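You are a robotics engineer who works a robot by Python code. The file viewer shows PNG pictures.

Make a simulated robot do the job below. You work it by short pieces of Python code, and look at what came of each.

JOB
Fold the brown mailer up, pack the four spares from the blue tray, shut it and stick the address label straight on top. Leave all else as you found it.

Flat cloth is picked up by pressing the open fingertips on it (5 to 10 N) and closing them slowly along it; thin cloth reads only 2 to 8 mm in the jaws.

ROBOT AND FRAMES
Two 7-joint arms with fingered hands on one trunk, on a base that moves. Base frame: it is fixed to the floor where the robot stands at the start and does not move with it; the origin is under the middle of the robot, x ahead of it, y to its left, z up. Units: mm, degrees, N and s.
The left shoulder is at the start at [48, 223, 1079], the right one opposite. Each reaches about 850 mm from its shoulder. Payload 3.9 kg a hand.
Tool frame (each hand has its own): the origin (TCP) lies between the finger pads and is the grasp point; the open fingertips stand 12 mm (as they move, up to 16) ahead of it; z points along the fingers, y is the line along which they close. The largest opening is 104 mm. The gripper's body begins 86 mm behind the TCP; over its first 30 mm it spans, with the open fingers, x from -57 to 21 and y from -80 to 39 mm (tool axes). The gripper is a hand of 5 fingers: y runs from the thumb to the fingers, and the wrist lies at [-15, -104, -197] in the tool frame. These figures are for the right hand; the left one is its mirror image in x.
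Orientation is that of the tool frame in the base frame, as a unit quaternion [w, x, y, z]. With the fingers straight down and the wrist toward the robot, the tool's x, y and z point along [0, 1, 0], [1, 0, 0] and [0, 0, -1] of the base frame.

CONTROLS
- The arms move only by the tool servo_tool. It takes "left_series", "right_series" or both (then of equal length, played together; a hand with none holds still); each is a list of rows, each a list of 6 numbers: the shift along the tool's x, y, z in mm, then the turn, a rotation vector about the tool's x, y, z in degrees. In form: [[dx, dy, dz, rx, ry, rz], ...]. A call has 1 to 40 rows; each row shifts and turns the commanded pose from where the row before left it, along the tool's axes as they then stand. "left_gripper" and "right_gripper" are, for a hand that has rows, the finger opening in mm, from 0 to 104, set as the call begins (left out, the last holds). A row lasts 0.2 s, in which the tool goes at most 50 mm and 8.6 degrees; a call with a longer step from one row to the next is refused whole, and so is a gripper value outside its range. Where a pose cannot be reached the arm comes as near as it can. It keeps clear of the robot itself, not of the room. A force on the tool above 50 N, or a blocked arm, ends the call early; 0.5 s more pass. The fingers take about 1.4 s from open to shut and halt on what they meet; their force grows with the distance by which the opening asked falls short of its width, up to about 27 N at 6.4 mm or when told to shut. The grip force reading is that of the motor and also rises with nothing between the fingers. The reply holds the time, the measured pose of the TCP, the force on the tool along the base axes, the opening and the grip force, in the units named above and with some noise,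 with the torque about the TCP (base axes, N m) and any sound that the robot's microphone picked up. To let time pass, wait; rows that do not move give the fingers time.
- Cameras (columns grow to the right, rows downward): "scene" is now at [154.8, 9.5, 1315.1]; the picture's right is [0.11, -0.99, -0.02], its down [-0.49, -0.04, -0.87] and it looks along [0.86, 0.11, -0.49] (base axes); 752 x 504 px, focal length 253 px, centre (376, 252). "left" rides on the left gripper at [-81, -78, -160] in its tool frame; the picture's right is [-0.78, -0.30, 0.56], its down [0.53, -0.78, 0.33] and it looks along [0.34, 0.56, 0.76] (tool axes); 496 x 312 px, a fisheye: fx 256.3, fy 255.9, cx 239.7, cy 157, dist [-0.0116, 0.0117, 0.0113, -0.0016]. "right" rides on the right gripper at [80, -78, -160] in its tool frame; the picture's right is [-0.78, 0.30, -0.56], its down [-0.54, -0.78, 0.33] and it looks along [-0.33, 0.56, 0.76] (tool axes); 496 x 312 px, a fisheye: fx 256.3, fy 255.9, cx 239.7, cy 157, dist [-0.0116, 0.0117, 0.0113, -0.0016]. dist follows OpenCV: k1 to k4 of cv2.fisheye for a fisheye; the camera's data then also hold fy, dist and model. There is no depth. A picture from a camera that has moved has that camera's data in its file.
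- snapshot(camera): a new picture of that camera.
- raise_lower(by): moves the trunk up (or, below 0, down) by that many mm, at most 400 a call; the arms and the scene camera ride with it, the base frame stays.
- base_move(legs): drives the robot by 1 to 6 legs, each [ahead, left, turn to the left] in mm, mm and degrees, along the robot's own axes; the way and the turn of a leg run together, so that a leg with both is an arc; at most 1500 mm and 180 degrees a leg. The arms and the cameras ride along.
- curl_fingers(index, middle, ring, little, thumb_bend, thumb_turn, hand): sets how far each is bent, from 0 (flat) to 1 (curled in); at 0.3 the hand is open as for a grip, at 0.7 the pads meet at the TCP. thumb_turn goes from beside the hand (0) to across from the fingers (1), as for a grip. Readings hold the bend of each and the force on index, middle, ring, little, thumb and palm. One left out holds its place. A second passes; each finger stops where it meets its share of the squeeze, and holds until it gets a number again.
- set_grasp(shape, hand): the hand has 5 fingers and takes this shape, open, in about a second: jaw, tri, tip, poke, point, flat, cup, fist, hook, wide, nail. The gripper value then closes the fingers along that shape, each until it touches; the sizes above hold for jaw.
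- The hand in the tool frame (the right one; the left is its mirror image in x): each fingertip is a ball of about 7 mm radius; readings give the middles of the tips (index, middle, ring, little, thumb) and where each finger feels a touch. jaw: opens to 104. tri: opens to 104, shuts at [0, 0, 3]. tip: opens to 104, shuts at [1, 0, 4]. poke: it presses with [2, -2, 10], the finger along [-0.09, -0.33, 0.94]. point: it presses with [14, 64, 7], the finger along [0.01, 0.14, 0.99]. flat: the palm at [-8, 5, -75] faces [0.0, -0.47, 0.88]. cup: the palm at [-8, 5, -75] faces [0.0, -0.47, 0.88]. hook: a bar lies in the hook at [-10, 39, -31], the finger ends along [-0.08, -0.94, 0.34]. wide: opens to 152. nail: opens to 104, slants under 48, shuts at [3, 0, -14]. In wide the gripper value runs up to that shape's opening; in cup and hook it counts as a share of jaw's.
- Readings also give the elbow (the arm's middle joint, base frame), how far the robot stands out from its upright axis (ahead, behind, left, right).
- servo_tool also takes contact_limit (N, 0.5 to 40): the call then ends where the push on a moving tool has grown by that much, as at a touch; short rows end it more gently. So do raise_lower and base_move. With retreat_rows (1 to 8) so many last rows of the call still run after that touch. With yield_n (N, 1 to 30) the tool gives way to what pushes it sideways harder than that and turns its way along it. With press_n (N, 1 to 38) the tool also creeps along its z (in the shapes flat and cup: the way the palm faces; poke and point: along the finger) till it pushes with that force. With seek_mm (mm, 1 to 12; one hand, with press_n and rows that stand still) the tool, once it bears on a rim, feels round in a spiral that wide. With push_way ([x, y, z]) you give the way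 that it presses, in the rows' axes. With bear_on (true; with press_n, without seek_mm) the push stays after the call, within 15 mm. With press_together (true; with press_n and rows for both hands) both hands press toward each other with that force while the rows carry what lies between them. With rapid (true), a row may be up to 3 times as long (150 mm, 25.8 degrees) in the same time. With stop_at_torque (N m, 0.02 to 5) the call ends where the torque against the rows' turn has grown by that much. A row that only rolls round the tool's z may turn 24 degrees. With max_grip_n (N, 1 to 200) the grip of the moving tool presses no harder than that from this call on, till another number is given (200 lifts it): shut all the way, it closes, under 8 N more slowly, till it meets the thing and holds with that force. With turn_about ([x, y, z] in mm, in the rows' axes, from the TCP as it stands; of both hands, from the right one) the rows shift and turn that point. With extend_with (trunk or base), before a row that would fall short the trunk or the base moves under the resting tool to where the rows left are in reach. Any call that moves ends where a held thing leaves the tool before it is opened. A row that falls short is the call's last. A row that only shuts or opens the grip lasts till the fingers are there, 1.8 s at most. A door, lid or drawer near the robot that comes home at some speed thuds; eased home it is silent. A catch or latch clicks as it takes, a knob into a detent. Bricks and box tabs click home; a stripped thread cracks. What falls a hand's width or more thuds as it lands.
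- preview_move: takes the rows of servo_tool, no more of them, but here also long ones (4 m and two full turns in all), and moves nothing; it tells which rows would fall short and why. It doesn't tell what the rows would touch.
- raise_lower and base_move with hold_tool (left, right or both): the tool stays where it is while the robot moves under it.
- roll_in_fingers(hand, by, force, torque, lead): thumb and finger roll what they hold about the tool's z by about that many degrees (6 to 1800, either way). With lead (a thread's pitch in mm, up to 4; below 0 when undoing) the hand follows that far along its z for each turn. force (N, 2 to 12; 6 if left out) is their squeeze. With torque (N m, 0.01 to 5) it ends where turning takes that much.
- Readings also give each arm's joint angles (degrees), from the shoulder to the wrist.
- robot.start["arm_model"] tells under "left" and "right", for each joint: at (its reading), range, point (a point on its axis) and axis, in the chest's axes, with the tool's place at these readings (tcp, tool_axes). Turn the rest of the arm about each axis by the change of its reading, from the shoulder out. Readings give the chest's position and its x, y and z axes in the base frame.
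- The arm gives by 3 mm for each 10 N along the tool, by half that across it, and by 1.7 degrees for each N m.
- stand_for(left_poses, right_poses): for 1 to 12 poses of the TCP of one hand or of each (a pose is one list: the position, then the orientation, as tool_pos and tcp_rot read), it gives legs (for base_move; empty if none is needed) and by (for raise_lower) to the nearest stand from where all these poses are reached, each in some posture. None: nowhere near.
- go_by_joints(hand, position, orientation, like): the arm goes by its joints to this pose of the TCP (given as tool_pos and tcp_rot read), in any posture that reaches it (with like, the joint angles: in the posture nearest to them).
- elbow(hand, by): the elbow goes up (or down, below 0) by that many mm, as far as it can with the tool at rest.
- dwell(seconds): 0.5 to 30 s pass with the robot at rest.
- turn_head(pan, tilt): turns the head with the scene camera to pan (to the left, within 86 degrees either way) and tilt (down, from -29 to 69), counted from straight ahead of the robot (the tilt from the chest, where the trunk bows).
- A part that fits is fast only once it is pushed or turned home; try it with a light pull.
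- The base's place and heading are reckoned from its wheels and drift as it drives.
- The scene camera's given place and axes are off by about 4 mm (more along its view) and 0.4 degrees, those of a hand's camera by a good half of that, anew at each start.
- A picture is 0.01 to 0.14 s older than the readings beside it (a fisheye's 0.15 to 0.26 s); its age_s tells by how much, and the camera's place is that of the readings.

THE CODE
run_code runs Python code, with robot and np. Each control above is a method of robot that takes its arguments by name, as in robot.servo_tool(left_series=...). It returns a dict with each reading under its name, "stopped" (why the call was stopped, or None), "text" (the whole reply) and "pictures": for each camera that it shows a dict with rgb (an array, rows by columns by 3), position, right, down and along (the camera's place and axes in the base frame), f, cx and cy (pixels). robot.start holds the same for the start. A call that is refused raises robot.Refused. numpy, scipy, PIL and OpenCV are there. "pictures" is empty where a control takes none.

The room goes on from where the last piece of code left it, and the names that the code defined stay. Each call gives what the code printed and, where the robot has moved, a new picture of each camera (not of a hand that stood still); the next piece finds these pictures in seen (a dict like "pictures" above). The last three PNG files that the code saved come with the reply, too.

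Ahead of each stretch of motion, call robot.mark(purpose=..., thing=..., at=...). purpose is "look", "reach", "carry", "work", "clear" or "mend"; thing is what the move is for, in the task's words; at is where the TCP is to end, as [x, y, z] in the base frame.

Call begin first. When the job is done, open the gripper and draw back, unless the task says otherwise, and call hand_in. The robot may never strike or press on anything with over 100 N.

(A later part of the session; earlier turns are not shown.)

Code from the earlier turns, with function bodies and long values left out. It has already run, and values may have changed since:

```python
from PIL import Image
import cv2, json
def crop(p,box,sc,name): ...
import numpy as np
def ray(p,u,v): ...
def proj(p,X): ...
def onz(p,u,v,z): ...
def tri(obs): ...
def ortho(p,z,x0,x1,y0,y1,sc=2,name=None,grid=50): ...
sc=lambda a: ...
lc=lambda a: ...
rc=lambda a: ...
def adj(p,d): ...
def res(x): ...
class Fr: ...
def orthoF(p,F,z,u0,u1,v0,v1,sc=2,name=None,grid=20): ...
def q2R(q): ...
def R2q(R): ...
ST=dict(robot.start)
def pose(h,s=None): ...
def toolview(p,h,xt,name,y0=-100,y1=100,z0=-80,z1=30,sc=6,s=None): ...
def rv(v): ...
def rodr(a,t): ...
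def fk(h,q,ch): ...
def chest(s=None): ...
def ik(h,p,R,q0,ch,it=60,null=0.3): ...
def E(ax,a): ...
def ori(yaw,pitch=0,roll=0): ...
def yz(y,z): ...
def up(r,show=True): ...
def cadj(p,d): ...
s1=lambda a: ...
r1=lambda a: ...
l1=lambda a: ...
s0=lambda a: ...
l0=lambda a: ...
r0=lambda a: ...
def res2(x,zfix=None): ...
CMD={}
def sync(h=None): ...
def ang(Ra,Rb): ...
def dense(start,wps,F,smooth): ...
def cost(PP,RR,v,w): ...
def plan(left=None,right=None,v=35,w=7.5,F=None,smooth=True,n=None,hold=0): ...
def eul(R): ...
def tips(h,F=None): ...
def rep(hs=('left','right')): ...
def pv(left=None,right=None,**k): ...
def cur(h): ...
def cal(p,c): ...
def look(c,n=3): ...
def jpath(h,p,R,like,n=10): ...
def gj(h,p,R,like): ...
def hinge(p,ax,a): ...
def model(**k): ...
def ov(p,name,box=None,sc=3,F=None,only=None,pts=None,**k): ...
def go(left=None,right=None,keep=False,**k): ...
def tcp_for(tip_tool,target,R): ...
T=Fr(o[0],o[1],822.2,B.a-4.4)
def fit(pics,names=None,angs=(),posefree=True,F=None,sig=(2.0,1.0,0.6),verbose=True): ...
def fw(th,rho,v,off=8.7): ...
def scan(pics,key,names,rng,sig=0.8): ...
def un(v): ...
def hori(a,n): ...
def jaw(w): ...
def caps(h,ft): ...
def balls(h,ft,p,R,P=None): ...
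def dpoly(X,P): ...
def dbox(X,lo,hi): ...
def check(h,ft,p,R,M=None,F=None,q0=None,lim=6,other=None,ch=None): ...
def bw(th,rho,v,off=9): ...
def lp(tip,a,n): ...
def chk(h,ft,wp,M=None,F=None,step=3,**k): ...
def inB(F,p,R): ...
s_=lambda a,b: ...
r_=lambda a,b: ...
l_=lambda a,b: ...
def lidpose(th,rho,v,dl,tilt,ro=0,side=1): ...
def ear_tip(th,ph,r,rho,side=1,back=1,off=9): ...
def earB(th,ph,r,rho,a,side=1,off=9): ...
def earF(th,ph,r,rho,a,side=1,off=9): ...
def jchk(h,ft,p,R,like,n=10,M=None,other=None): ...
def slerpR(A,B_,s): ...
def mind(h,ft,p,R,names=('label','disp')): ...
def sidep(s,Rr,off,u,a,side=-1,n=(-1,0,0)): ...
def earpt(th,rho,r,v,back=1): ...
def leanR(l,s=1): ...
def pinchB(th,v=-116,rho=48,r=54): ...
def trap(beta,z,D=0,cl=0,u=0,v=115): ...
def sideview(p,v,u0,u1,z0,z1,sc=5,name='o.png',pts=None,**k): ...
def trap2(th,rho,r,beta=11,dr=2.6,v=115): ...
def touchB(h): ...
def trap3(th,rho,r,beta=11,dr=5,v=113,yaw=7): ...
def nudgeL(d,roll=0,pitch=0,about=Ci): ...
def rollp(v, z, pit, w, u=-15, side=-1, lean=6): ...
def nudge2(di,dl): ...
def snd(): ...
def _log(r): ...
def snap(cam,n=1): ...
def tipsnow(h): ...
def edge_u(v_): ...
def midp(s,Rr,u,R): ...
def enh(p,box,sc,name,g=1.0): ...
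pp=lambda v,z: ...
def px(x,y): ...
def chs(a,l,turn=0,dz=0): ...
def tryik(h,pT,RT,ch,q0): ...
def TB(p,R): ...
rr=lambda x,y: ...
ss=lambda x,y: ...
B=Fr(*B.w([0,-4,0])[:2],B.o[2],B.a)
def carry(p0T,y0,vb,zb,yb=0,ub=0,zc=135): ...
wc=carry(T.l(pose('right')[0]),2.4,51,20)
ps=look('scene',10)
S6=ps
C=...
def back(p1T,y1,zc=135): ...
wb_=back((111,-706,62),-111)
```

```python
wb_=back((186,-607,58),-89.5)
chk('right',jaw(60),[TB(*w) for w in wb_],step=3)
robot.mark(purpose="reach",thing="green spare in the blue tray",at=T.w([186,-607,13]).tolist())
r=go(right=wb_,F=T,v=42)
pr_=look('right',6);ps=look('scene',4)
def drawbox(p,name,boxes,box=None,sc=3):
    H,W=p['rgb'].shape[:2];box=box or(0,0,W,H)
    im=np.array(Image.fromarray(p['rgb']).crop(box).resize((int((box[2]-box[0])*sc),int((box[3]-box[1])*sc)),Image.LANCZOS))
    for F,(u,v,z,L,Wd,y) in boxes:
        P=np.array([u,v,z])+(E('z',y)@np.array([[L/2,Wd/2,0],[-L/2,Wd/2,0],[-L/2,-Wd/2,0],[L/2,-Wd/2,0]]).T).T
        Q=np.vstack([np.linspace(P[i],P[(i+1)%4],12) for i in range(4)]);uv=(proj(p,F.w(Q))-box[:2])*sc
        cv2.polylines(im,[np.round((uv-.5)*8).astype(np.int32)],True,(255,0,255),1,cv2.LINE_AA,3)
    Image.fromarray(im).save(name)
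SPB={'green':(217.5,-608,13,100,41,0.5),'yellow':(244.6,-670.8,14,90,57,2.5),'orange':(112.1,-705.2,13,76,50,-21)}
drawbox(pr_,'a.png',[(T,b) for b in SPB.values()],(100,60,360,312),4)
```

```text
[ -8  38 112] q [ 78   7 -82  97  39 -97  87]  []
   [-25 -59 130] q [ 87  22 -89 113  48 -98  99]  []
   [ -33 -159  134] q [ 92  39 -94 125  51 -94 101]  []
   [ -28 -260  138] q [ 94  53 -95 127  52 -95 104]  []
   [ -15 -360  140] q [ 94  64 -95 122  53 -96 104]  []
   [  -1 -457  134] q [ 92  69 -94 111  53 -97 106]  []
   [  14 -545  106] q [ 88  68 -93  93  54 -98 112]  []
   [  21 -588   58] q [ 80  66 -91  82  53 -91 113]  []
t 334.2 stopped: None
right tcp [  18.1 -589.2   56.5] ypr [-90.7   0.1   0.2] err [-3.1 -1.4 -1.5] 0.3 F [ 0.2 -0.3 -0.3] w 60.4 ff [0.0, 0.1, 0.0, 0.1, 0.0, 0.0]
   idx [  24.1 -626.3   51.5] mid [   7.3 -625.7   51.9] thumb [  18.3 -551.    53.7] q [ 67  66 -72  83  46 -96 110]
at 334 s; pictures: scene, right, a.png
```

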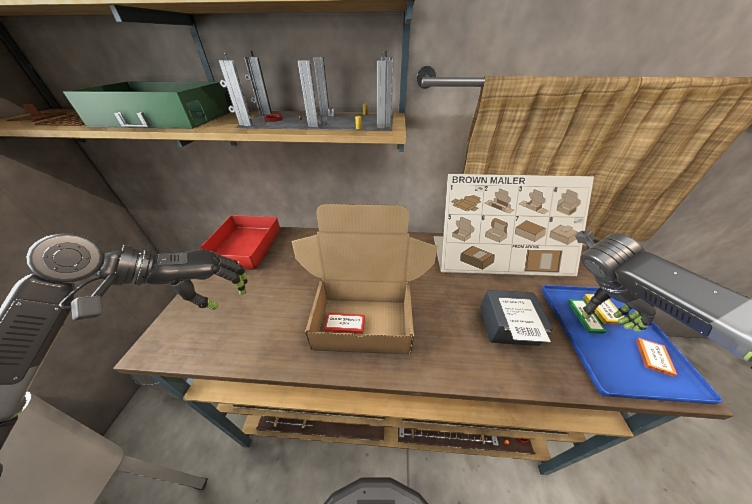

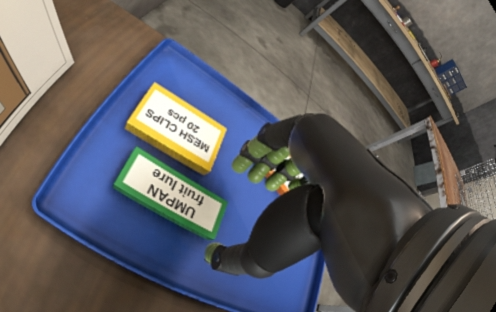

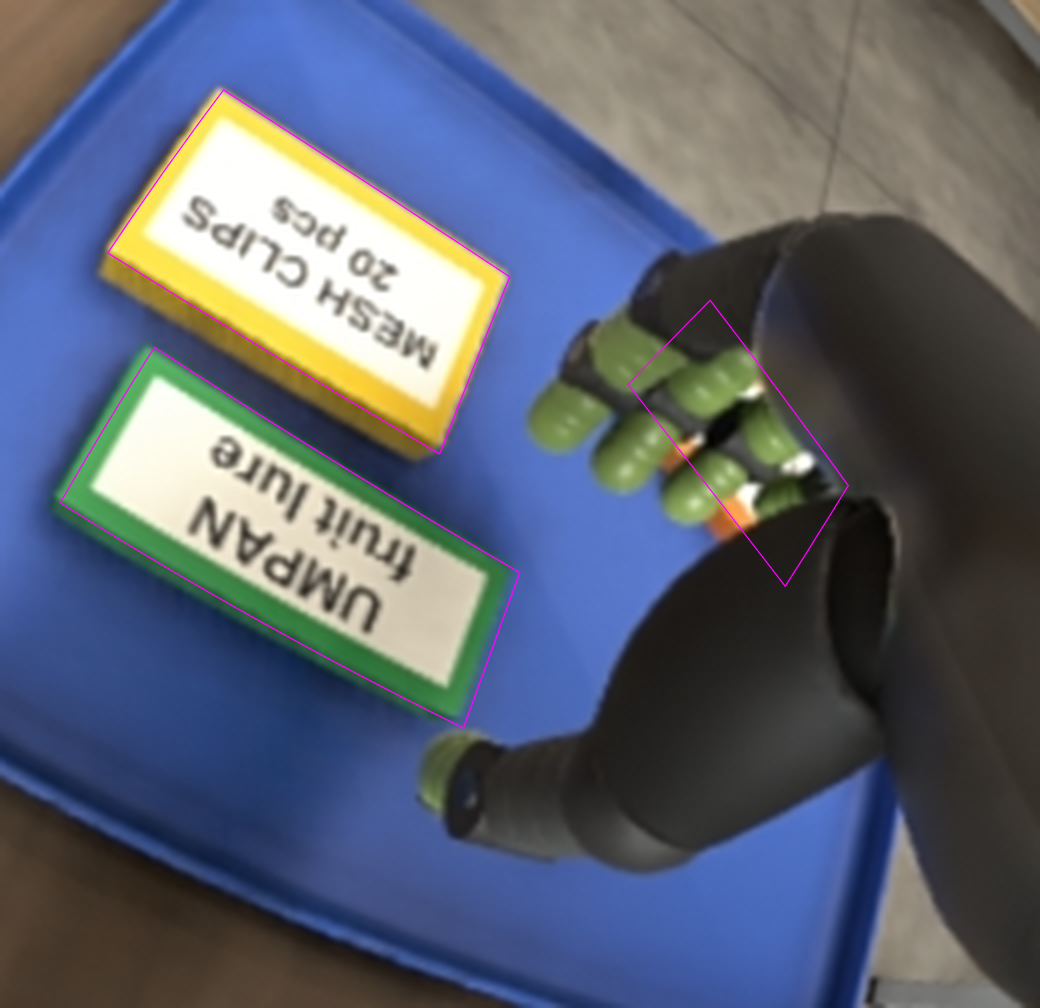

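```python
Rg=ori(-89.5)
r=go(right=[(np.array([187,-607,40.]),Rg),(np.array([187,-607,22.]),Rg)],F=T,rg=51,v=14,hold=1,keep=True)
print(T.l(pose('right')[0]))
r=go(right=[(np.array([187,-607,12.3]),Rg)],F=T,v=2.5,contact_limit=2.5,keep=True)
print(T.l(pose('right')[0]),touchB('right'))
```

```text
t 335.3 stopped: None
right tcp [  20.3 -586.8   22. ] ypr [-90.7   0.1   0.1] err [-2.   1.1  0. ] 0.2 F [0.2 0.7 0. ] w 50.1 ff [0.0, 0.0, 0.1, 0.0, 0.1, 0.0]
   idx [  26.  -618.8   17.8] mid [   9.2 -618.5   18.2] thumb [  20.5 -552.9   18.7] q [ 64  64 -73  81  45 -92 112]
[ 185. -606.   22.]
t 336.9 stopped: stopped in row 4 (right hand): the force on the tool changed by as much as was asked; the commanded pose now lies on the row's line, as far along as the tool got
  ! right_touch: [-, [-6.5, 31.3, 12.0], -, -, -]
right tcp [  21.8 -588.8   12.7] ypr [-90.8   0.1   0.1] err [-0.5 -1.   0.4] 0.3 F [ 0.2 -0.4  0.9] w 50.8 ff [0.0, 0.3, 0.0, 0.0, 0.1, 0.0]
   idx [  27.5 -620.8    8.5] mid [  10.7 -620.5    8.9] thumb [  22.1 -554.9    9.4] q [ 63  64 -73  80  44 -92 112]
[ 186.6 -608.    12.7] [None, [14.9, -620.0, 0.8], None, None, None]
at 337 s; pictures: scene, right
```

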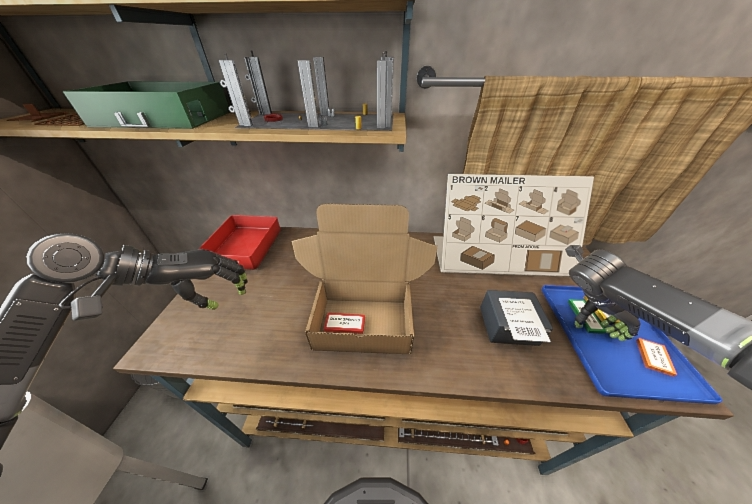

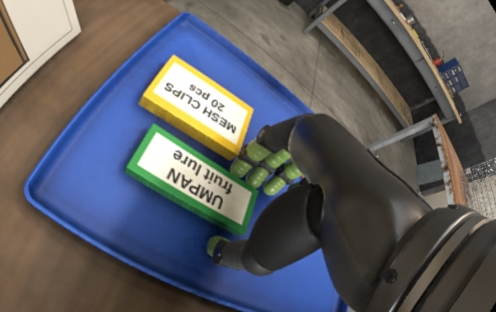

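```python
r=go(right=[(np.array([186.6,-608,13.2]),Rg)],F=T,rg=0,max_grip_n=14,hold=4)
robot.mark(purpose="carry",thing="green spare (lure) into the mailer",at=B.w([0,14,26]).tolist())
r=go(right=[(np.array([186,-607,45.]),Rg)],F=T,v=14)
pr_=look('right',4);ps=look('scene',6)
p,R=pose('right');pT=T.l(p)
drawbox(pr_,'a.png',[(T,(218+pT[0]-186.6,-608+pT[1]+608,13+pT[2]-13.2,100,41,.5)),(T,SPB['yellow'])],(100,60,360,312),4)
drawbox(ps,'b.png',[(B,(1,46.5,12.5,100,50,90)),(B,(0,0,78,155,240,0))],(290,270,430,360),8)
```

```text
t 338.3 stopped: None
  ! left_mean force: [-0.11, 0.16, -0.2]
  ! right_mean force: [-0.04, 0.08, 0.78]
  ! right_touch: [[6.6, 21.4, 4.5], [-11.0, 19.5, 4.0], -, -, [0.4, -19.0, 3.9]]
right tcp [  21.8 -588.8   12.7] ypr [-90.8   0.1   0.1] err [-0.   0.  -0.5] 0.3 F [0.7 0.  0.3] w 35.3 ff [7.7, 4.6, 0.0, 0.0, 12.4, 0.0]
   idx [  28.  -613.9    8.4] mid [  10.9 -613.2    7.8] thumb [  22.  -563.6    9.8] q [ 63  64 -73  80  44 -92 112]
t 339.3 stopped: None
  ! right_touch: [[5.7, 19.8, 4.1], [-10.4, 20.4, 3.7], -, -, [0.2, -19.5, 2.8]]
right tcp [  19.2 -587.2   48.3] ypr [-90.2   0.1  -0. ] err [-2.1  0.6  3.3] 0.4 F [ 0.4 -0.7 -0.6] w 35.1 ff [7.9, 5.2, 0.1, 0.2, 12.9, 0.1]
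   idx [  25.6 -612.3   43.9] mid [   8.5 -611.7   43.5] thumb [  19.1 -562.    45.4] q [ 65  66 -71  83  45 -96 110]
at 339 s; pictures: scene, right, a.png, b.png
```

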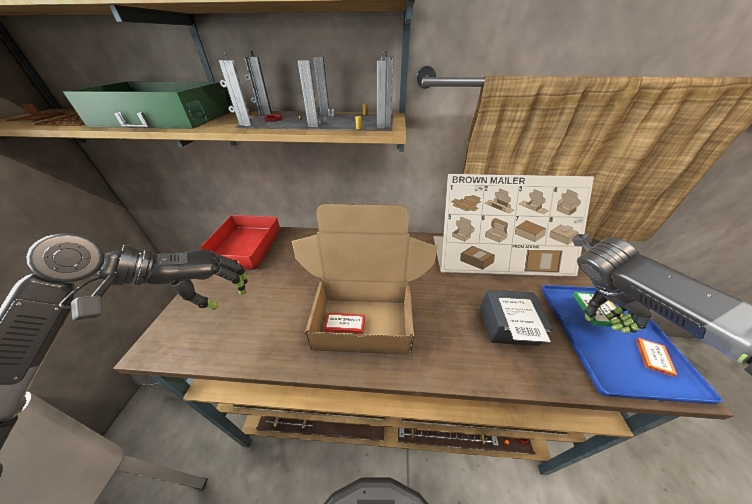

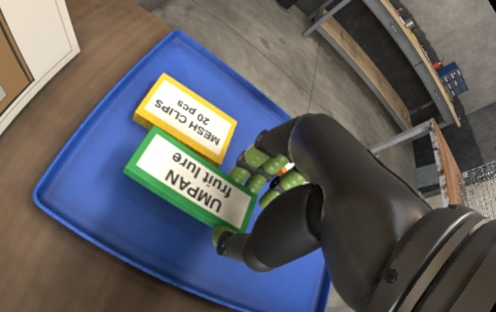

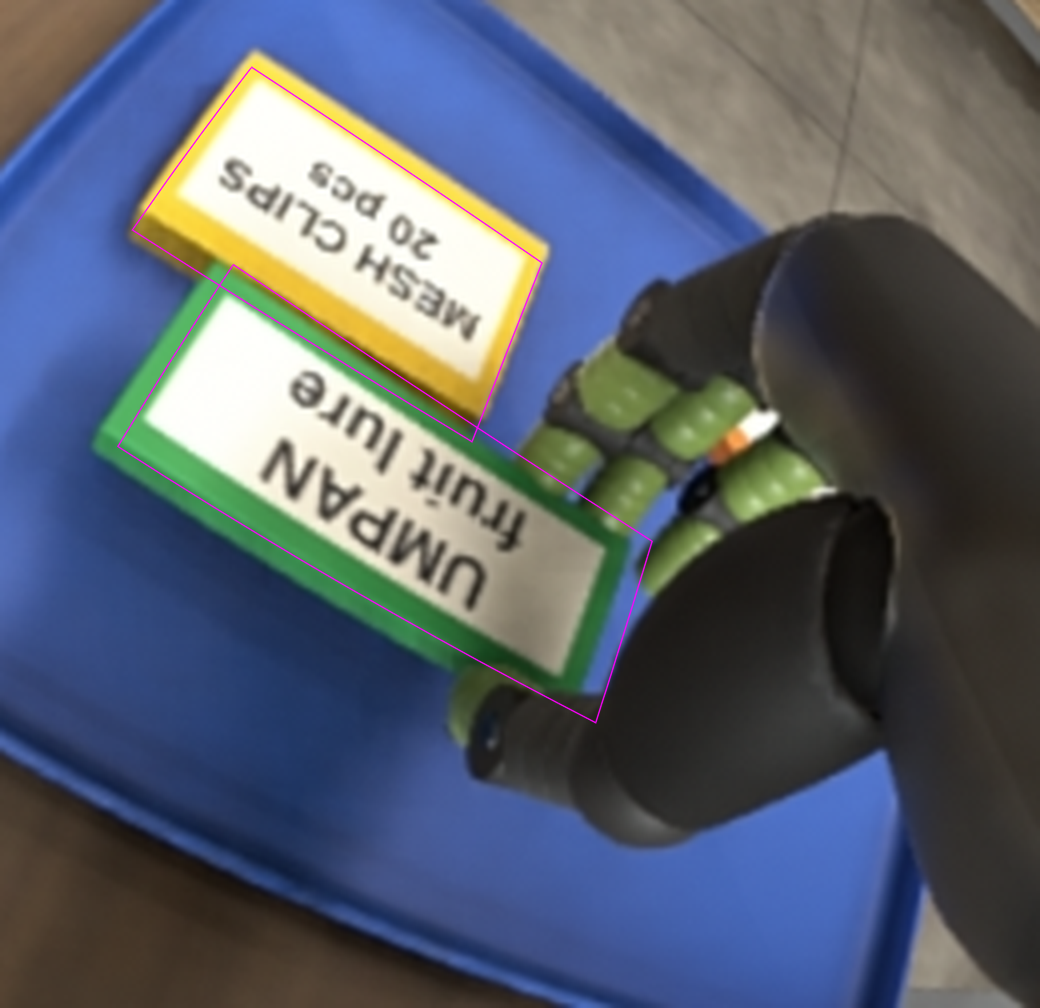

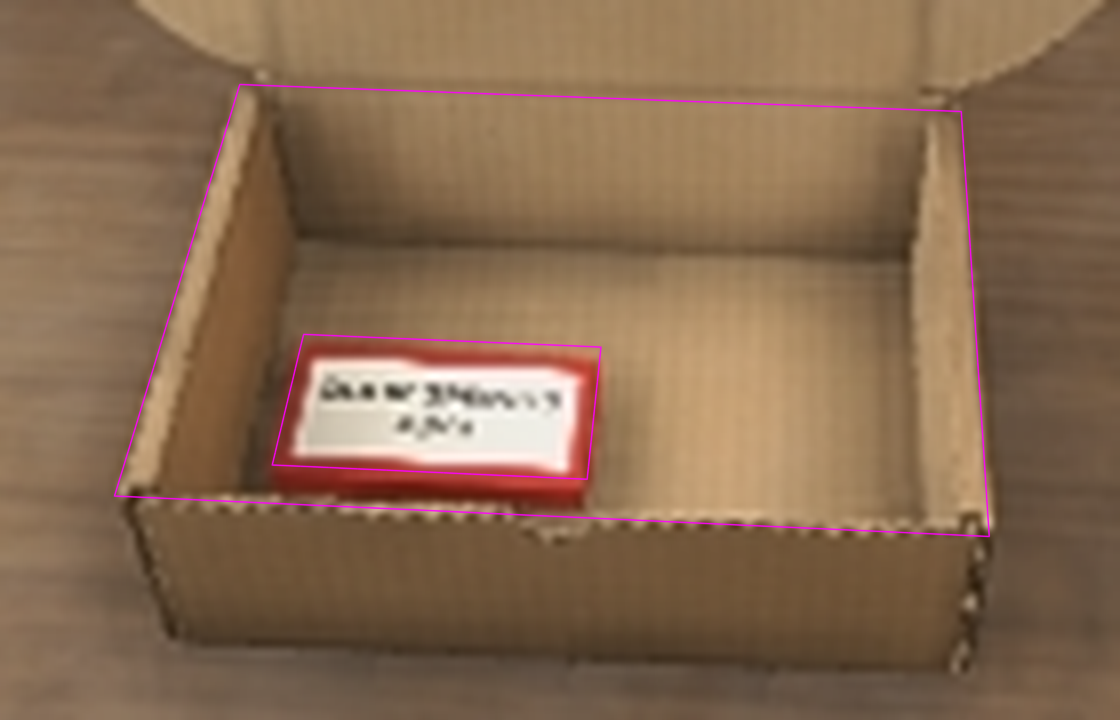

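```python
sync('right');p0=T.l(CMD['right'][0])
def carry2(vb,zb,ub=0,zc=135):
    p0=T.l(CMD['right'][0]);y0=eul(T.R.T@CMD['right'][1])[0];pe=T.l(B.w([ub,vb,zb]));ye=B.a-T.a
    pre=T.l(B.w([ub-6,vb-12,zc-14]));mid=np.array([min(p0[0],180)*.5+62,-420,zc+6])
    W=[(p0+[0,0,28],ori(y0))] if p0[2]<30 else []
    return W+[(np.r_[p0[:2]*.75+mid[:2]*.25,zc-25],ori(y0*.9+ye*.1)),(mid,ori(y0*.55+ye*.45)),(np.array([pre[0]-18,-210,zc+6]),ori(y0*.15+ye*.85)),(pre,ori(ye)),(pe+[0,0,45],ori(ye)),(pe,ori(ye))]
r=go(right=carry2(12.5,31),F=T,v=40)
r=go(right=[(np.array([0,12.5,23.5]),ori(0))],v=2.5,contact_limit=2.5,keep=True)
print(touchB('right'))
```

```text
t 344.3 stopped: None
  ! right_touch: [[6.1, 19.9, 4.1], [-10.2, 19.7, 4.4], -, -, [0.0, -20.1, 2.7]]
right tcp [ 2.  11.3 31.4] ypr [ 0.  -0.2 -0.1] err [ 2.  -1.2  0.4] 0.3 F [ 0.4  0.2 -1. ] w 33.0 ff [7.7, 4.8, 0.1, 0.0, 12.6, 0.0]
   idx [27.  17.8 26.9] mid [26.5  0.7 26.4] thumb [-23.2  11.1  28.7] q [ 71  11 -88  96  32 -89  88]
t 345.7 stopped: stopped in row 4 (right hand): the force on the tool changed by as much as was asked; the commanded pose now lies on the row's line, as far along as the tool got
  ! right_touch: [[6.3, 20.2, 3.9], [-11.1, 20.2, 3.7], -, -, [-1.0, -19.2, 3.1]]
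right tcp [ 2.3 13.6 26. ] ypr [-0.1 -0.2  0. ] err [2.3 1.1 2.5] 0.2 F [-0.3 -0.5  1.8] w 33.7 ff [7.5, 4.9, 0.0, 0.0, 12.2, 0.1]
   idx [26.  20.1 22.1] mid [26.8  3.  21. ] thumb [-22.7  12.3  23.8] q [ 70  11 -88  95  32 -88  88]
[[22.5, 19.9, 22.0], [22.5, 2.5, 22.2], None, None, [-16.9, 12.6, 23.0]]
at 346 s; pictures: scene, right
```

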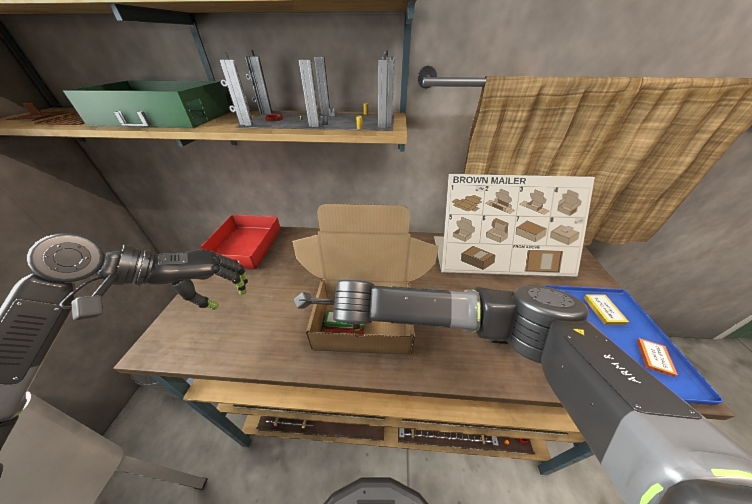

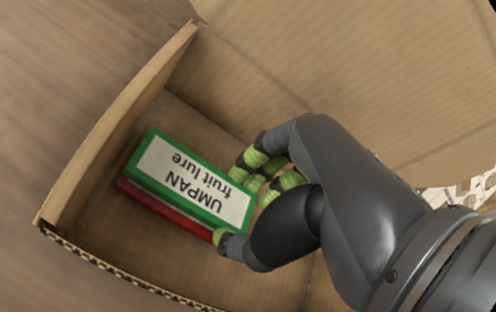

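```python
robot.mark(purpose="clear",thing="green spare",at=B.w([0,13,80]).tolist())
r=go(right=[(cur('right')[0]+[0,0,.5],ori(0))],rg=70,hold=1,quiet=True,keep=True)
wb_=back((251,-671,40),-87.5)
pv(right=wb_,F=T,v=42)
robot.mark(purpose="reach",thing="yellow spare in the blue tray",at=T.w([251,-671,13]).tolist())
r=go(right=wb_,F=T,v=42,hold=1)
pr_=look('right',4);ps=look('scene',4)
drawbox(pr_,'a.png',[(T,SPB['yellow']),(T,SPB['orange'])],(100,60,360,312),4)
drawbox(ps,'b.png',[(B,(0,46.5,25,100,41,90)),(B,(0,0,78,155,240,0))],(290,270,430,360),8)
```

```text
[19] every row is in reach
right fingertips at the last pose, as now bent (base frame): [[859.0, -622.0, 855.0], [842.0, -626.0, 855.0], [826.0, -624.0, 858.0], [811.0, -632.0, 870.0], [841.0, -555.0, 856.0]]
t 351.9 stopped: None
right tcp [  84.  -655.2   33.9] ypr [-88.7  -0.1   0.5] err [-1.1 -2.2 -6.1] 0.5 F [ 0.5 -0.1  0.5] w 69.7 ff [0.1, 0.0, 0.1, 0.1, 0.0, 0.0]
   idx [  90.2 -698.1   30. ] mid [  74.4 -697.8   29.7] thumb [  82.8 -612.6   30.7] q [ 68  54 -70  52  42 -82  93]
at 352 s; pictures: scene, right, a.png, b.png
```

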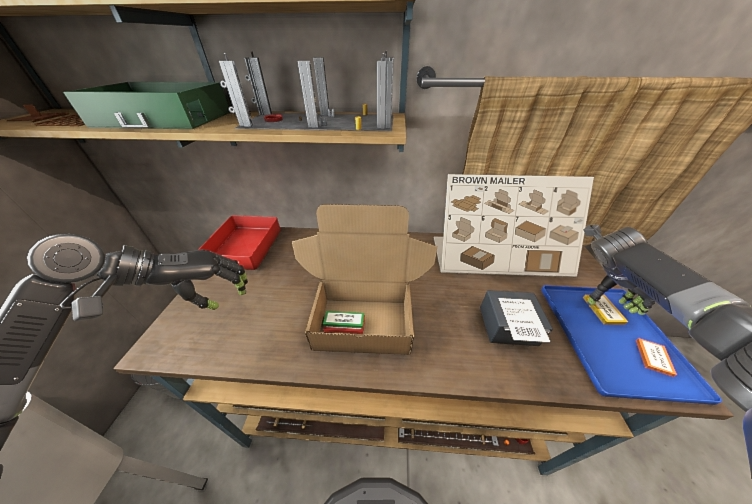

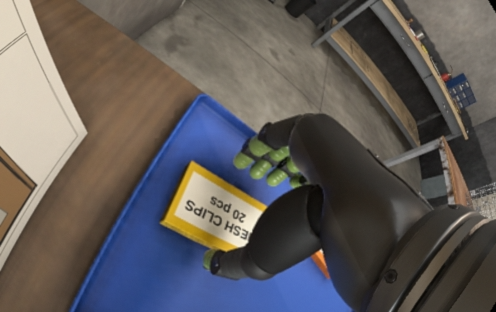

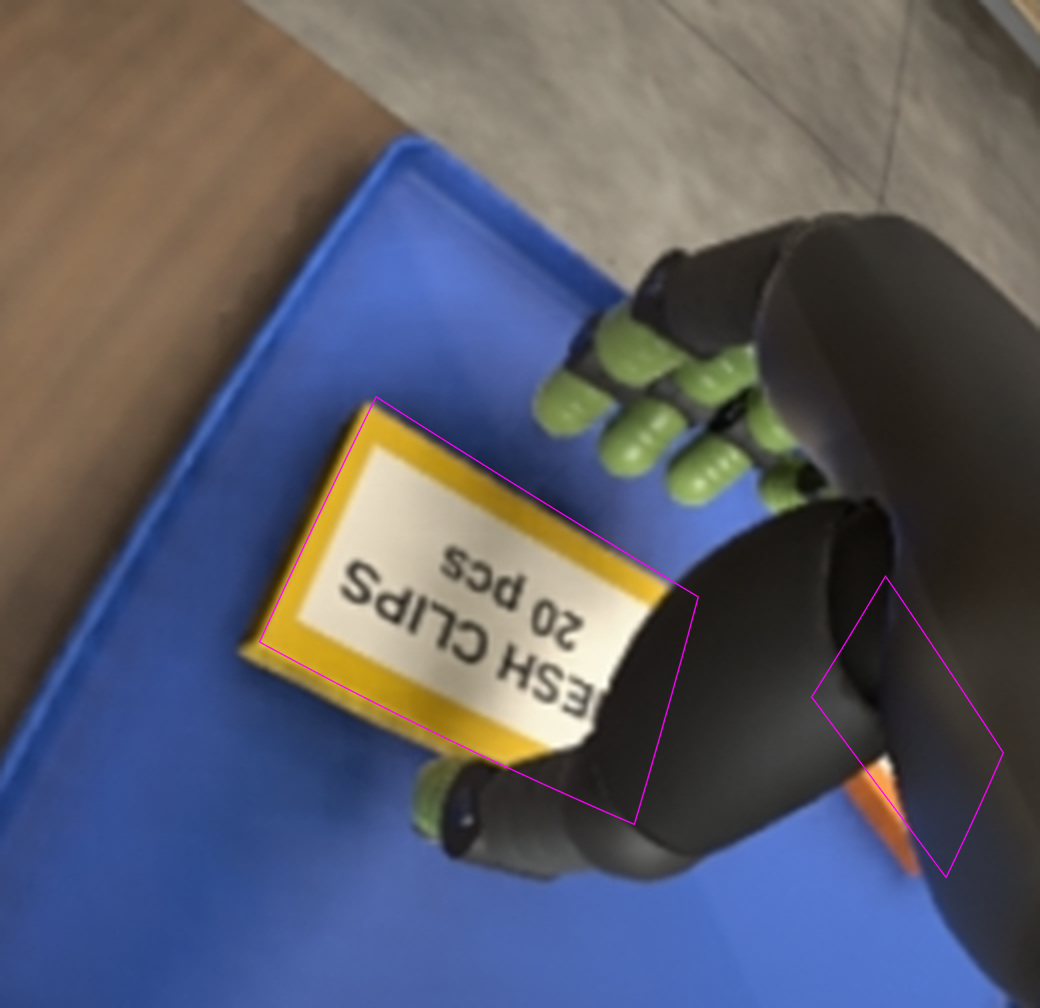

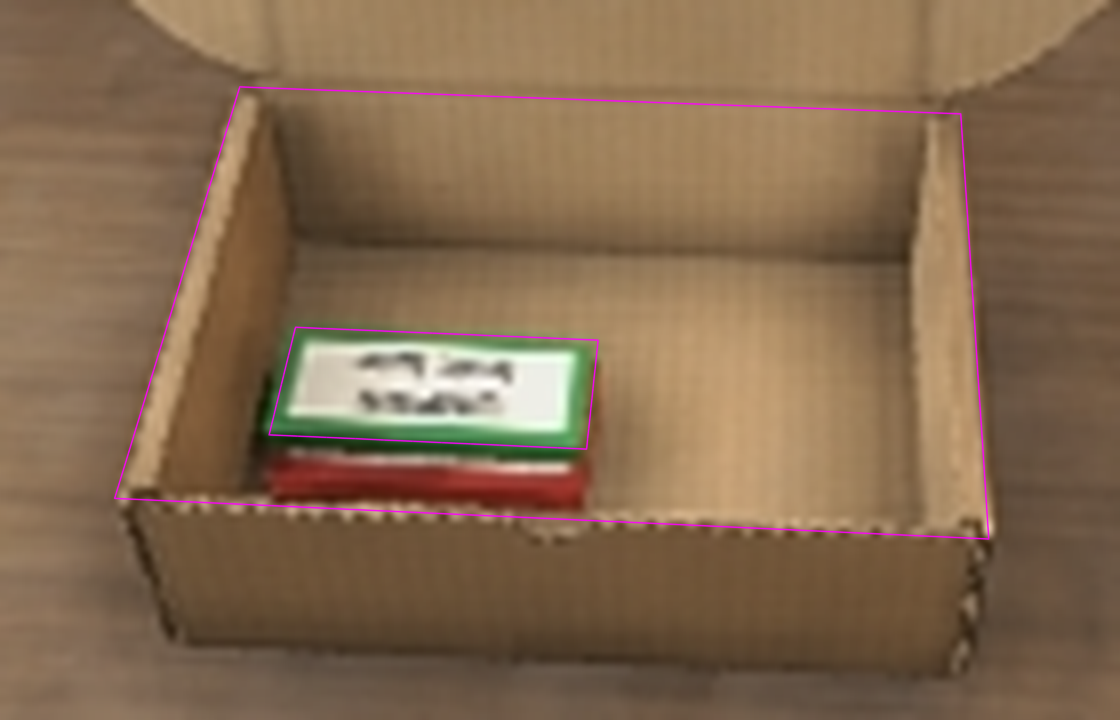

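```python
Ry=ori(-87.5)
r=go(right=[(np.array([251,-670.5,12.3]),Ry)],F=T,v=3.5,contact_limit=2.5,keep=True)
print(T.l(pose('right')[0]),touchB('right'))
p=T.l(pose('right')[0])
if p[2]<15:
    r=go(right=[(p+[0,0,.5],Ry)],F=T,rg=0,max_grip_n=12,hold=3)
print(T.l(pose('right')[0]))
```

```text
t 354.1 stopped: stopped in row 8 (right hand): the force on the tool changed by as much as was asked; the commanded pose now lies on the row's line, as far along as the tool got
  ! right_touch: [-, [-9.0, 41.5, 12.0], -, -, -]
right tcp [  82.6 -652.5   14.2] ypr [-88.7   0.    0.5] err [-2.5  0.   1.9] 0.5 F [-0.1 -0.1  0.2] w 69.6 ff [0.0, 1.0, 0.0, 0.0, 0.0, 0.0]
   idx [  88.8 -695.4   10.4] mid [  73.  -695.1   10. ] thumb [  81.3 -609.9   10.9] q [ 66  53 -69  50  41 -80  94]
[ 248.5 -670.5   14.2] [None, [74.6, -694.2, 2.2], None, None, None]
t 355.4 stopped: None
  ! left_mean force: [0.05, 0.06, 0.14]
  ! right_mean force: [-0.07, -0.49, 0.24]
  ! right_touch: [[6.0, 27.5, 4.5], [-10.8, 25.3, 3.9], [-26.9, 26.3, 1.4], -, [0.2, -26.9, 2.9]]
right tcp [  82.3 -651.2   14.6] ypr [-88.1  -0.6  -0.3] err [-0.2  1.2 -0.1] 0.8 F [-0.3  0.1 -0.5] w 51.1 ff [2.2, 1.8, 1.4, 0.1, 5.6, 0.1]
   idx [  89.6 -683.7   10.9] mid [  72.5 -683.6    9.9] thumb [  81.7 -616.9   11.8] q [ 67  53 -69  50  42 -80  93]
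[ 248.2 -669.3   14.6]
at 355 s; pictures: scene, right
```

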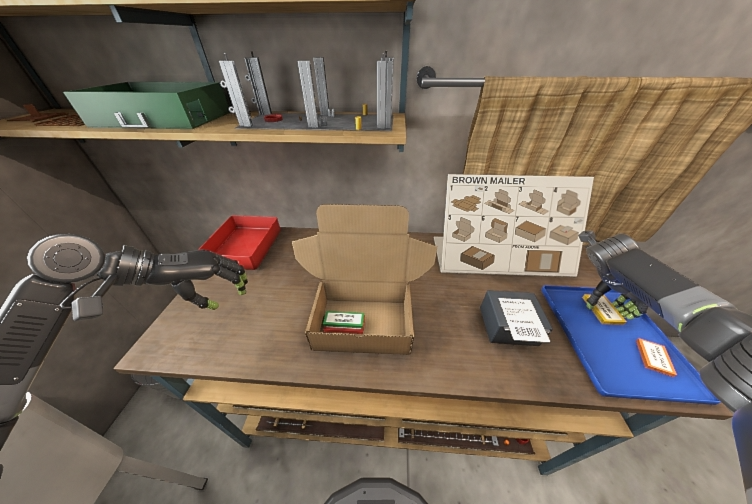

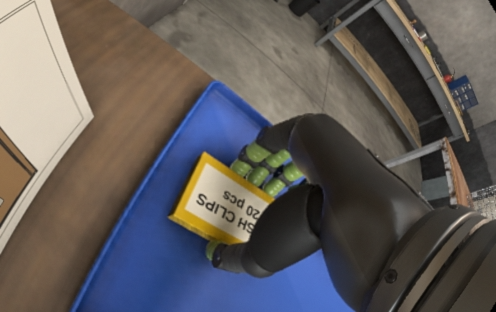

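```python
sync('right')
for n,a_,b_,r_ in caps('right',ST['right_fingertips']): print(n,np.round(a_),np.round(b_),r_)
wc=carry2(-49,36)
chk('right',ST['right_fingertips'],[TB(*w) for w in wc]+[(np.array([0,-49,13.]),ori(0))],step=2,lim=12)
```

```text
i1 [  8.  30. -80.] [  7.  52. -46.] 10
i2 [  7.  52. -46.] [  7.  47. -15.] 8.5
i3 [  7.  47. -15.] [ 6. 33.  3.] 7.5
palm [  -2.  -35. -120.] [  8.  30. -80.] 15
m1 [-11.  32. -80.] [-11.  55. -45.] 10
m2 [-11.  55. -45.] [-11.  48. -14.] 8.5
m3 [-11.  48. -14.] [-11.  32.   4.] 7.5
palm [ -11.  -35. -120.] [-11.  32. -80.] 15
r1 [-29.  29. -82.] [-28.  50. -48.] 10
r2 [-28.  50. -48.] [-28.  45. -17.] 8.5
r3 [-28.  45. -17.] [-27.  32.   1.] 7.5
palm [ -20.  -35. -120.] [-29.  29. -82.] 15
l1 [-46.  22. -87.] [-45.  39. -57.] 10
l2 [-45.  39. -57.] [-44.  38. -29.] 8.5
l3 [-44.  38. -29.] [-43.  30. -12.] 7.5
palm [ -28.  -35. -120.] [-46.  22. -87.] 15
t1 [  3. -28. -98.] [  0. -40. -58.] 18
t2 [  0. -40. -58.] [  0. -37. -22.] 11
t3 [  0. -37. -22.] [  0. -34.   3.] 8
wrist [ -15.  -45. -118.] [ -15. -104. -197.] 36
wj [ -15. -104. -197.] [ -15. -104. -197.] 55
cam [  84.  -82. -168.] [  84.  -82. -168.] 25
bar [  15.  -75. -160.] [  84.  -82. -168.] 10
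   [  76 -634   78] q [ 71  59 -70  63  43 -88  92]  []
   [  56 -580  113] q [ 74  65 -73  82  46 -94  95]  []
   [  30 -519  129] q [ 77  69 -76  99  48 -96  97]  []
   [   5 -456  138] q [ 80  70 -79 112  50 -98  99]  []
   [ -11 -390  141] q [ 84  67 -84 120  50 -98 100]  []
   [ -19 -322  141] q [ 88  61 -88 125  51 -97 100]  []
   [ -24 -253  141] q [ 91  52 -92 127  51 -95 100]  []
   [ -26 -185  141] q [ 93  43 -95 125  52 -92  99]  []
   [ -19 -117  136] q [ 94  32 -97 119  52 -90  99]  []
   [ -4 -56 114] q [ 92  23 -97 110  50 -85  95]  []
   [  0 -49  47] q [ 82  21 -98 105  40 -82  95]  ['l2/ebR 12', 'l2/s1R 8', 'l2/s2R 9']
   [  0 -49  13] q [ 75  21 -97 103  34 -82  93]  ['m3/floor 0', 'l1/ebR 9', 'l1/sR 11', 'l1/s1R 5', 'l1/s2R 6', 'm3/table 3']
at 355 s; pictures: none, as the robot has not moved
```

```python
wc=carry2(-49,46);wc[-3]=(T.l(B.w([-6,-56,124])),wc[-3][1]);wc[-2]=(T.l(B.w([0,-47,85])),wc[-2][1])
robot.mark(purpose="carry",thing="yellow spare (mesh clips) into the mailer",at=B.w([0,-49,13]).tolist())
r=go(right=wc,F=T,v=38,hold=1)
pr_=look('right',2)
p,R=pose('right');pb=B.l(p)
drawbox(pr_,'a.png',[(B,(pb[0],pb[1]-2.7,pb[2]-0.6,90,57,90)),(B,(0,46.5,25,100,41,90))],(60,60,360,312),3.5)
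```

```text
t 360.9 stopped: None
  ! right_touch: [[7.1, 26.9, 4.2], [-10.5, 25.4, 4.1], [-27.2, 25.4, 0.0], -, [0.2, -28.6, 3.1]]
right tcp [  2.6 -52.   42.6] ypr [-0.3  0.1 -0.2] err [ 2.6 -3.  -3.4] 0.4 F [-0.3 -0.8 -0.8] w 47.7 ff [5.7, 3.6, 2.2, 0.0, 11.5, 0.0]
   idx [ 33.2 -46.   38.4] mid [ 33.4 -63.   38.7] thumb [-30.9 -52.6  39.7] q [ 69  22 -84 105  32 -89  84]
at 361 s; pictures: scene, right, a.png
```

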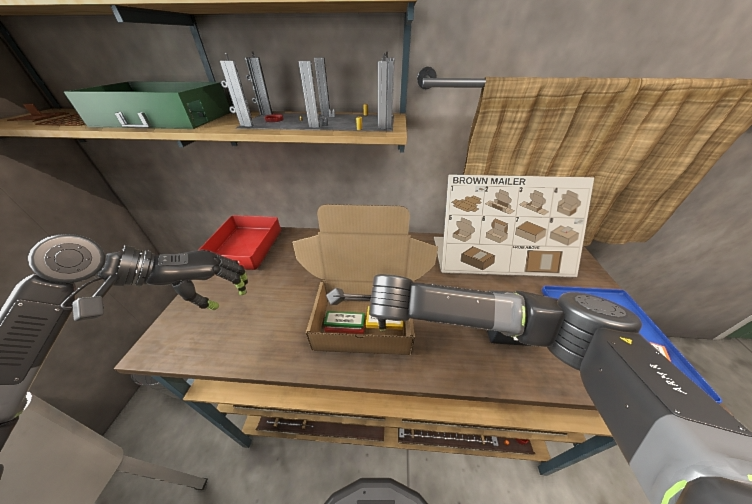

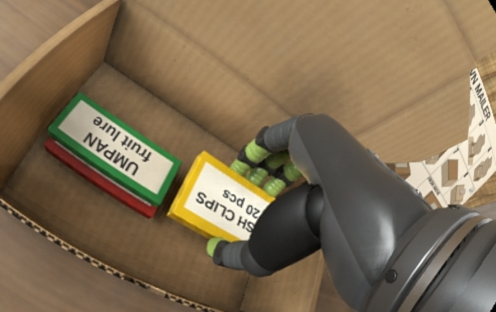

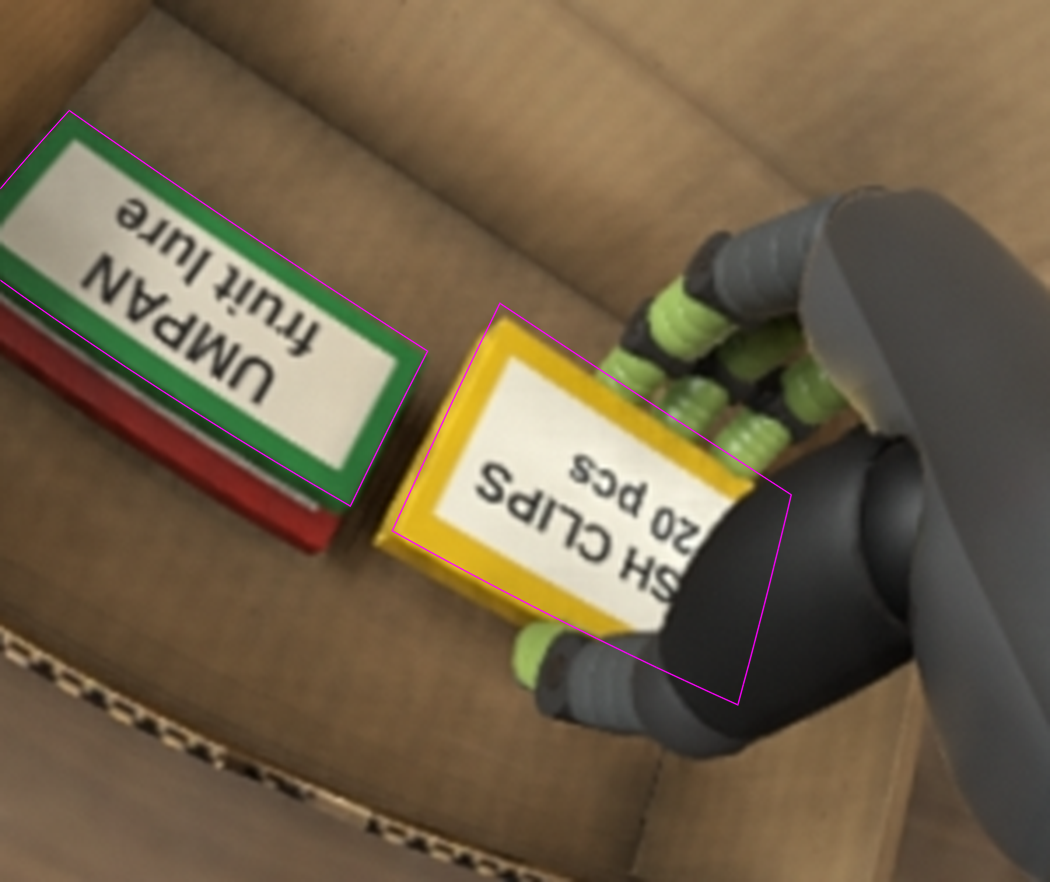

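```python
r=go(right=[(np.array([0,-48.5,11.5]),ori(0))],v=4.5,contact_limit=2.5,keep=True)
p=B.l(pose('right')[0]);print(touchB('right'))
assert p[2]<17
robot.mark(purpose="clear",thing="yellow spare",at=B.w([0,-49,80]).tolist())
r=go(right=[(cur('right')[0]+[0,0,.5],ori(0))],rg=66,hold=1,quiet=True,keep=True)
wb_=back((113,-705.5,45),-111)
wb_[1]=(wb_[1][0]+[0,12,0],wb_[1][1])
robot.mark(purpose="reach",thing="orange spare in the blue tray",at=T.w([113,-705.5,13]).tolist())
r=go(right=wb_,F=T,v=40,hold=1)
pr_=look('right',4);ps=look('scene',4)
drawbox(pr_,'a.png',[(T,SPB['orange'])],(100,60,360,312),4)
drawbox(ps,'b.png',[(B,(0,-52,13,90,57,90)),(B,(0,0,78,155,240,0))],(290,270,430,360),8)
```

```text
t 363.2 stopped: stopped in row 8 (right hand): the force on the tool changed by as much as was asked; the commanded pose now lies on the row's line, as far along as the tool got
  ! right_touch: [[5.7, 27.7, 3.7], [-12.0, 26.3, 3.6], [-27.7, 26.1, -0.1], -, [0.6, -27.8, 3.0]]
right tcp [  3.2 -48.9  13.8] ypr [-0.3 -0.1 -0.2] err [ 3.2 -0.4  2.3] 0.4 F [ 0.2 -0.6 -0.6] w 48.5 ff [6.9, 3.6, 1.4, 0.1, 12.1, 0.0]
   idx [ 35.5 -43.6  10.1] mid [ 34.4 -61.4  10.2] thumb [-29.8 -47.4  10.6] q [ 66  21 -86 103  29 -87  85]
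[[30.9, -43.3, 10.0], [29.4, -61.0, 10.2], [29.2, -76.7, 14.0], None, [-24.6, -48.2, 10.8]]
t 369.6 stopped: None
right tcp [ -51.3 -685.2   40.9] ypr [-111.7   -0.     0.1] err [ 2.2 -0.2 -4.1] 0.4 F [-0.1 -0.2 -0.7] w 65.4 ff [0.0, 0.0, 0.0, 0.0, 0.0, 0.0]
   idx [ -61.  -724.7   36.8] mid [ -76.5 -718.8   36.1] thumb [ -35.8 -646.6   37.1] q [ 64  73 -74  75  52 -94 118]
at 370 s; pictures: scene, right, a.png, b.png
```

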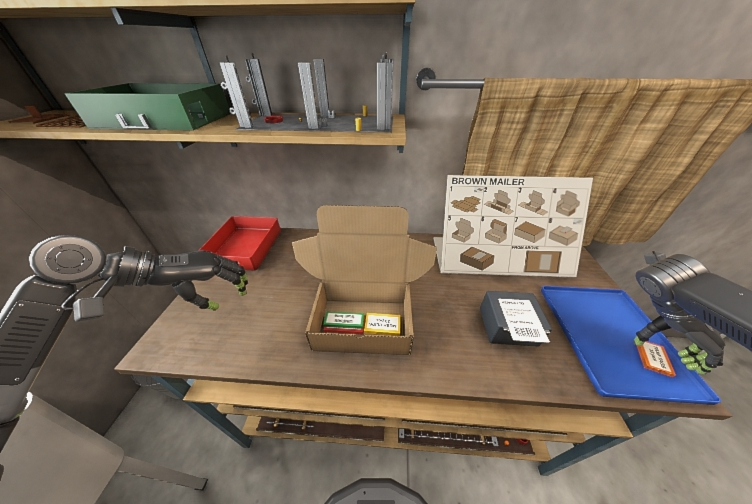

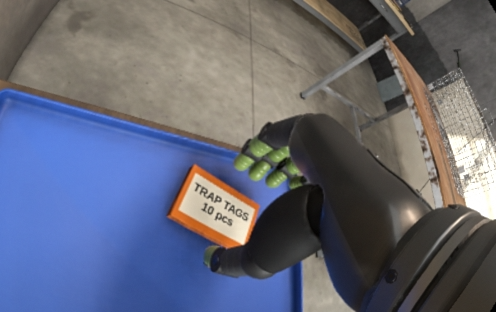

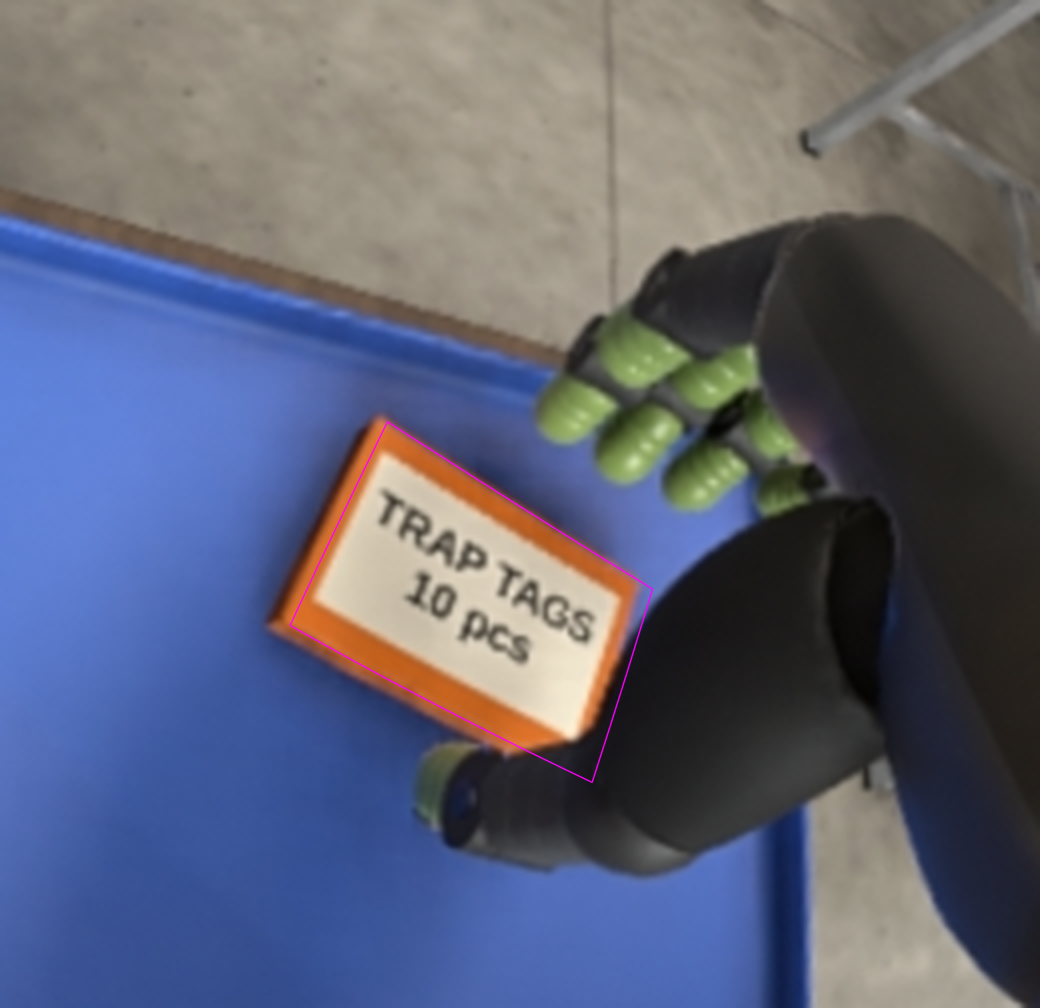

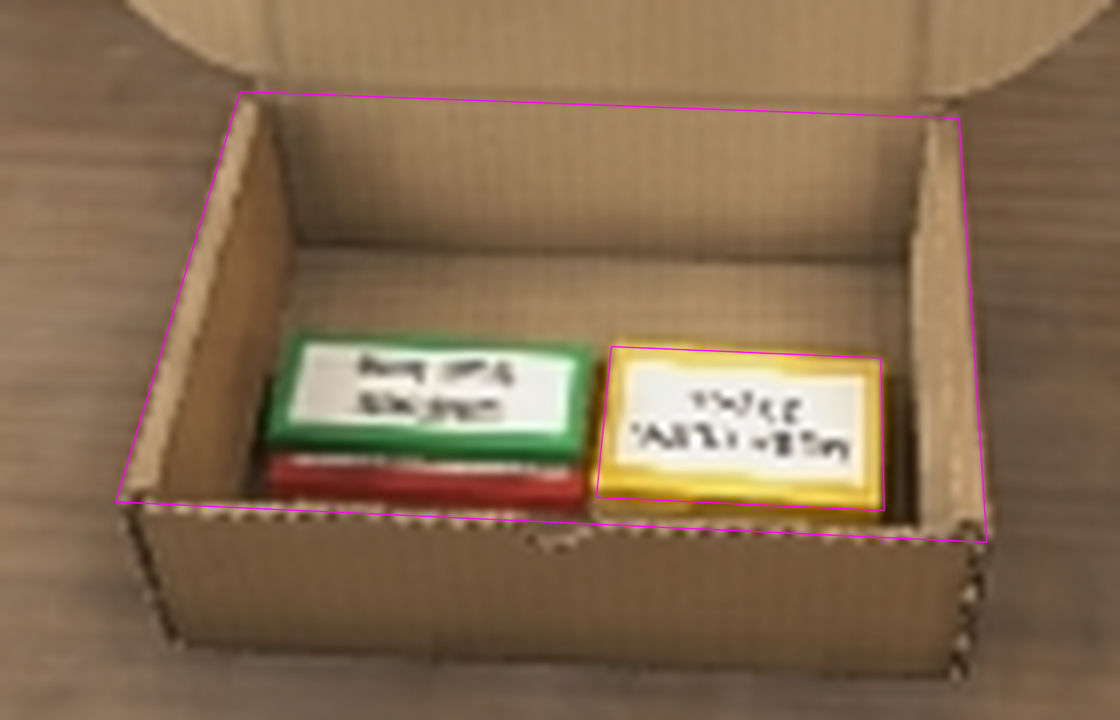

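```python
Ro=ori(-111)
r=go(right=[(np.array([115.5,-706,12.3]),Ro)],F=T,v=4.2,rg=60,contact_limit=2.5,keep=True)
p=T.l(pose('right')[0]);print(p,touchB('right'))
assert p[2]<15.5
r=go(right=[(p+[0,0,.5],Ro)],F=T,rg=0,max_grip_n=12,hold=3)
assert 40<ST['right_gripper_width']<52
sync('right')
wc=carry2(-45,38);wc[-3]=(T.l(B.w([-6,-52,124])),wc[-3][1])
robot.mark(purpose="carry",thing="orange spare (trap tags) into the mailer",at=B.w([0,-45,27]).tolist())
r=go(right=wc,F=T,v=38,hold=1)
```

```text
t 371.8 stopped: stopped in row 8 (right hand): the force on the tool changed by as much as was asked; the commanded pose now lies on the row's line, as far along as the tool got
  ! right_touch: [-, [-7.3, 36.9, 11.6], -, -, -]
right tcp [ -48.2 -686.8   13.9] ypr [-111.7    0.1    0.1] err [ 2.8 -1.3  1.6] 0.4 F [ 0.5 -0.6  0.8] w 60.1 ff [0.0, 0.7, 0.0, 0.0, 0.0, 0.0]
   idx [ -56.6 -724.     9.7] mid [ -72.1 -716.7   10. ] thumb [ -33.5 -652.1   10.4] q [ 61  71 -74  72  52 -91 119]
[ 118.4 -707.3   13.9] [None, [-68.6, -718.5, 2.3], None, None, None]
t 373.1 stopped: None
  ! left_mean force: [0.11, -0.33, -0.1]
  ! right_mean force: [-0.04, -0.12, 1.14]
  ! right_touch: [[7.1, 26.1, 4.8], [-11.0, 23.2, 3.4], [-27.4, 24.8, 0.6], -, [1.0, -25.3, 3.1]]
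right tcp [ -48.3 -686.3   13. ] ypr [-112.1   -0.5   -0.1] err [-0.1  0.5 -1.4] 0.5 F [-0.2  0.6 -0.2] w 45.0 ff [6.4, 2.6, 1.7, 0.0, 9.9, 0.0]
   idx [ -54.  -716.5    9. ] mid [ -69.  -709.7    9.8] thumb [ -35.7 -657.4   10.2] q [ 61  71 -74  71  52 -91 119]
t 378.9 stopped: None
  ! right_touch: [[5.7, 25.7, 4.4], [-10.5, 24.6, 4.0], [-27.7, 23.2, 1.3], -, [0.3, -25.9, 3.2]]
right tcp [ -0.2 -41.3  36.7] ypr [ 0. -0.  0.] err [-0.2  3.7 -1.3] 0.0 F [ 0.8 -0.3 -0.7] w 43.4 ff [5.9, 3.7, 1.5, 0.0, 11.2, 0.1]
   idx [ 28.5 -34.8  32.8] mid [ 28.2 -52.4  33.2] thumb [-31.1 -41.3  33.5] q [ 72  20 -88 104  33 -88  88]
at 379 s; pictures: scene, right
```

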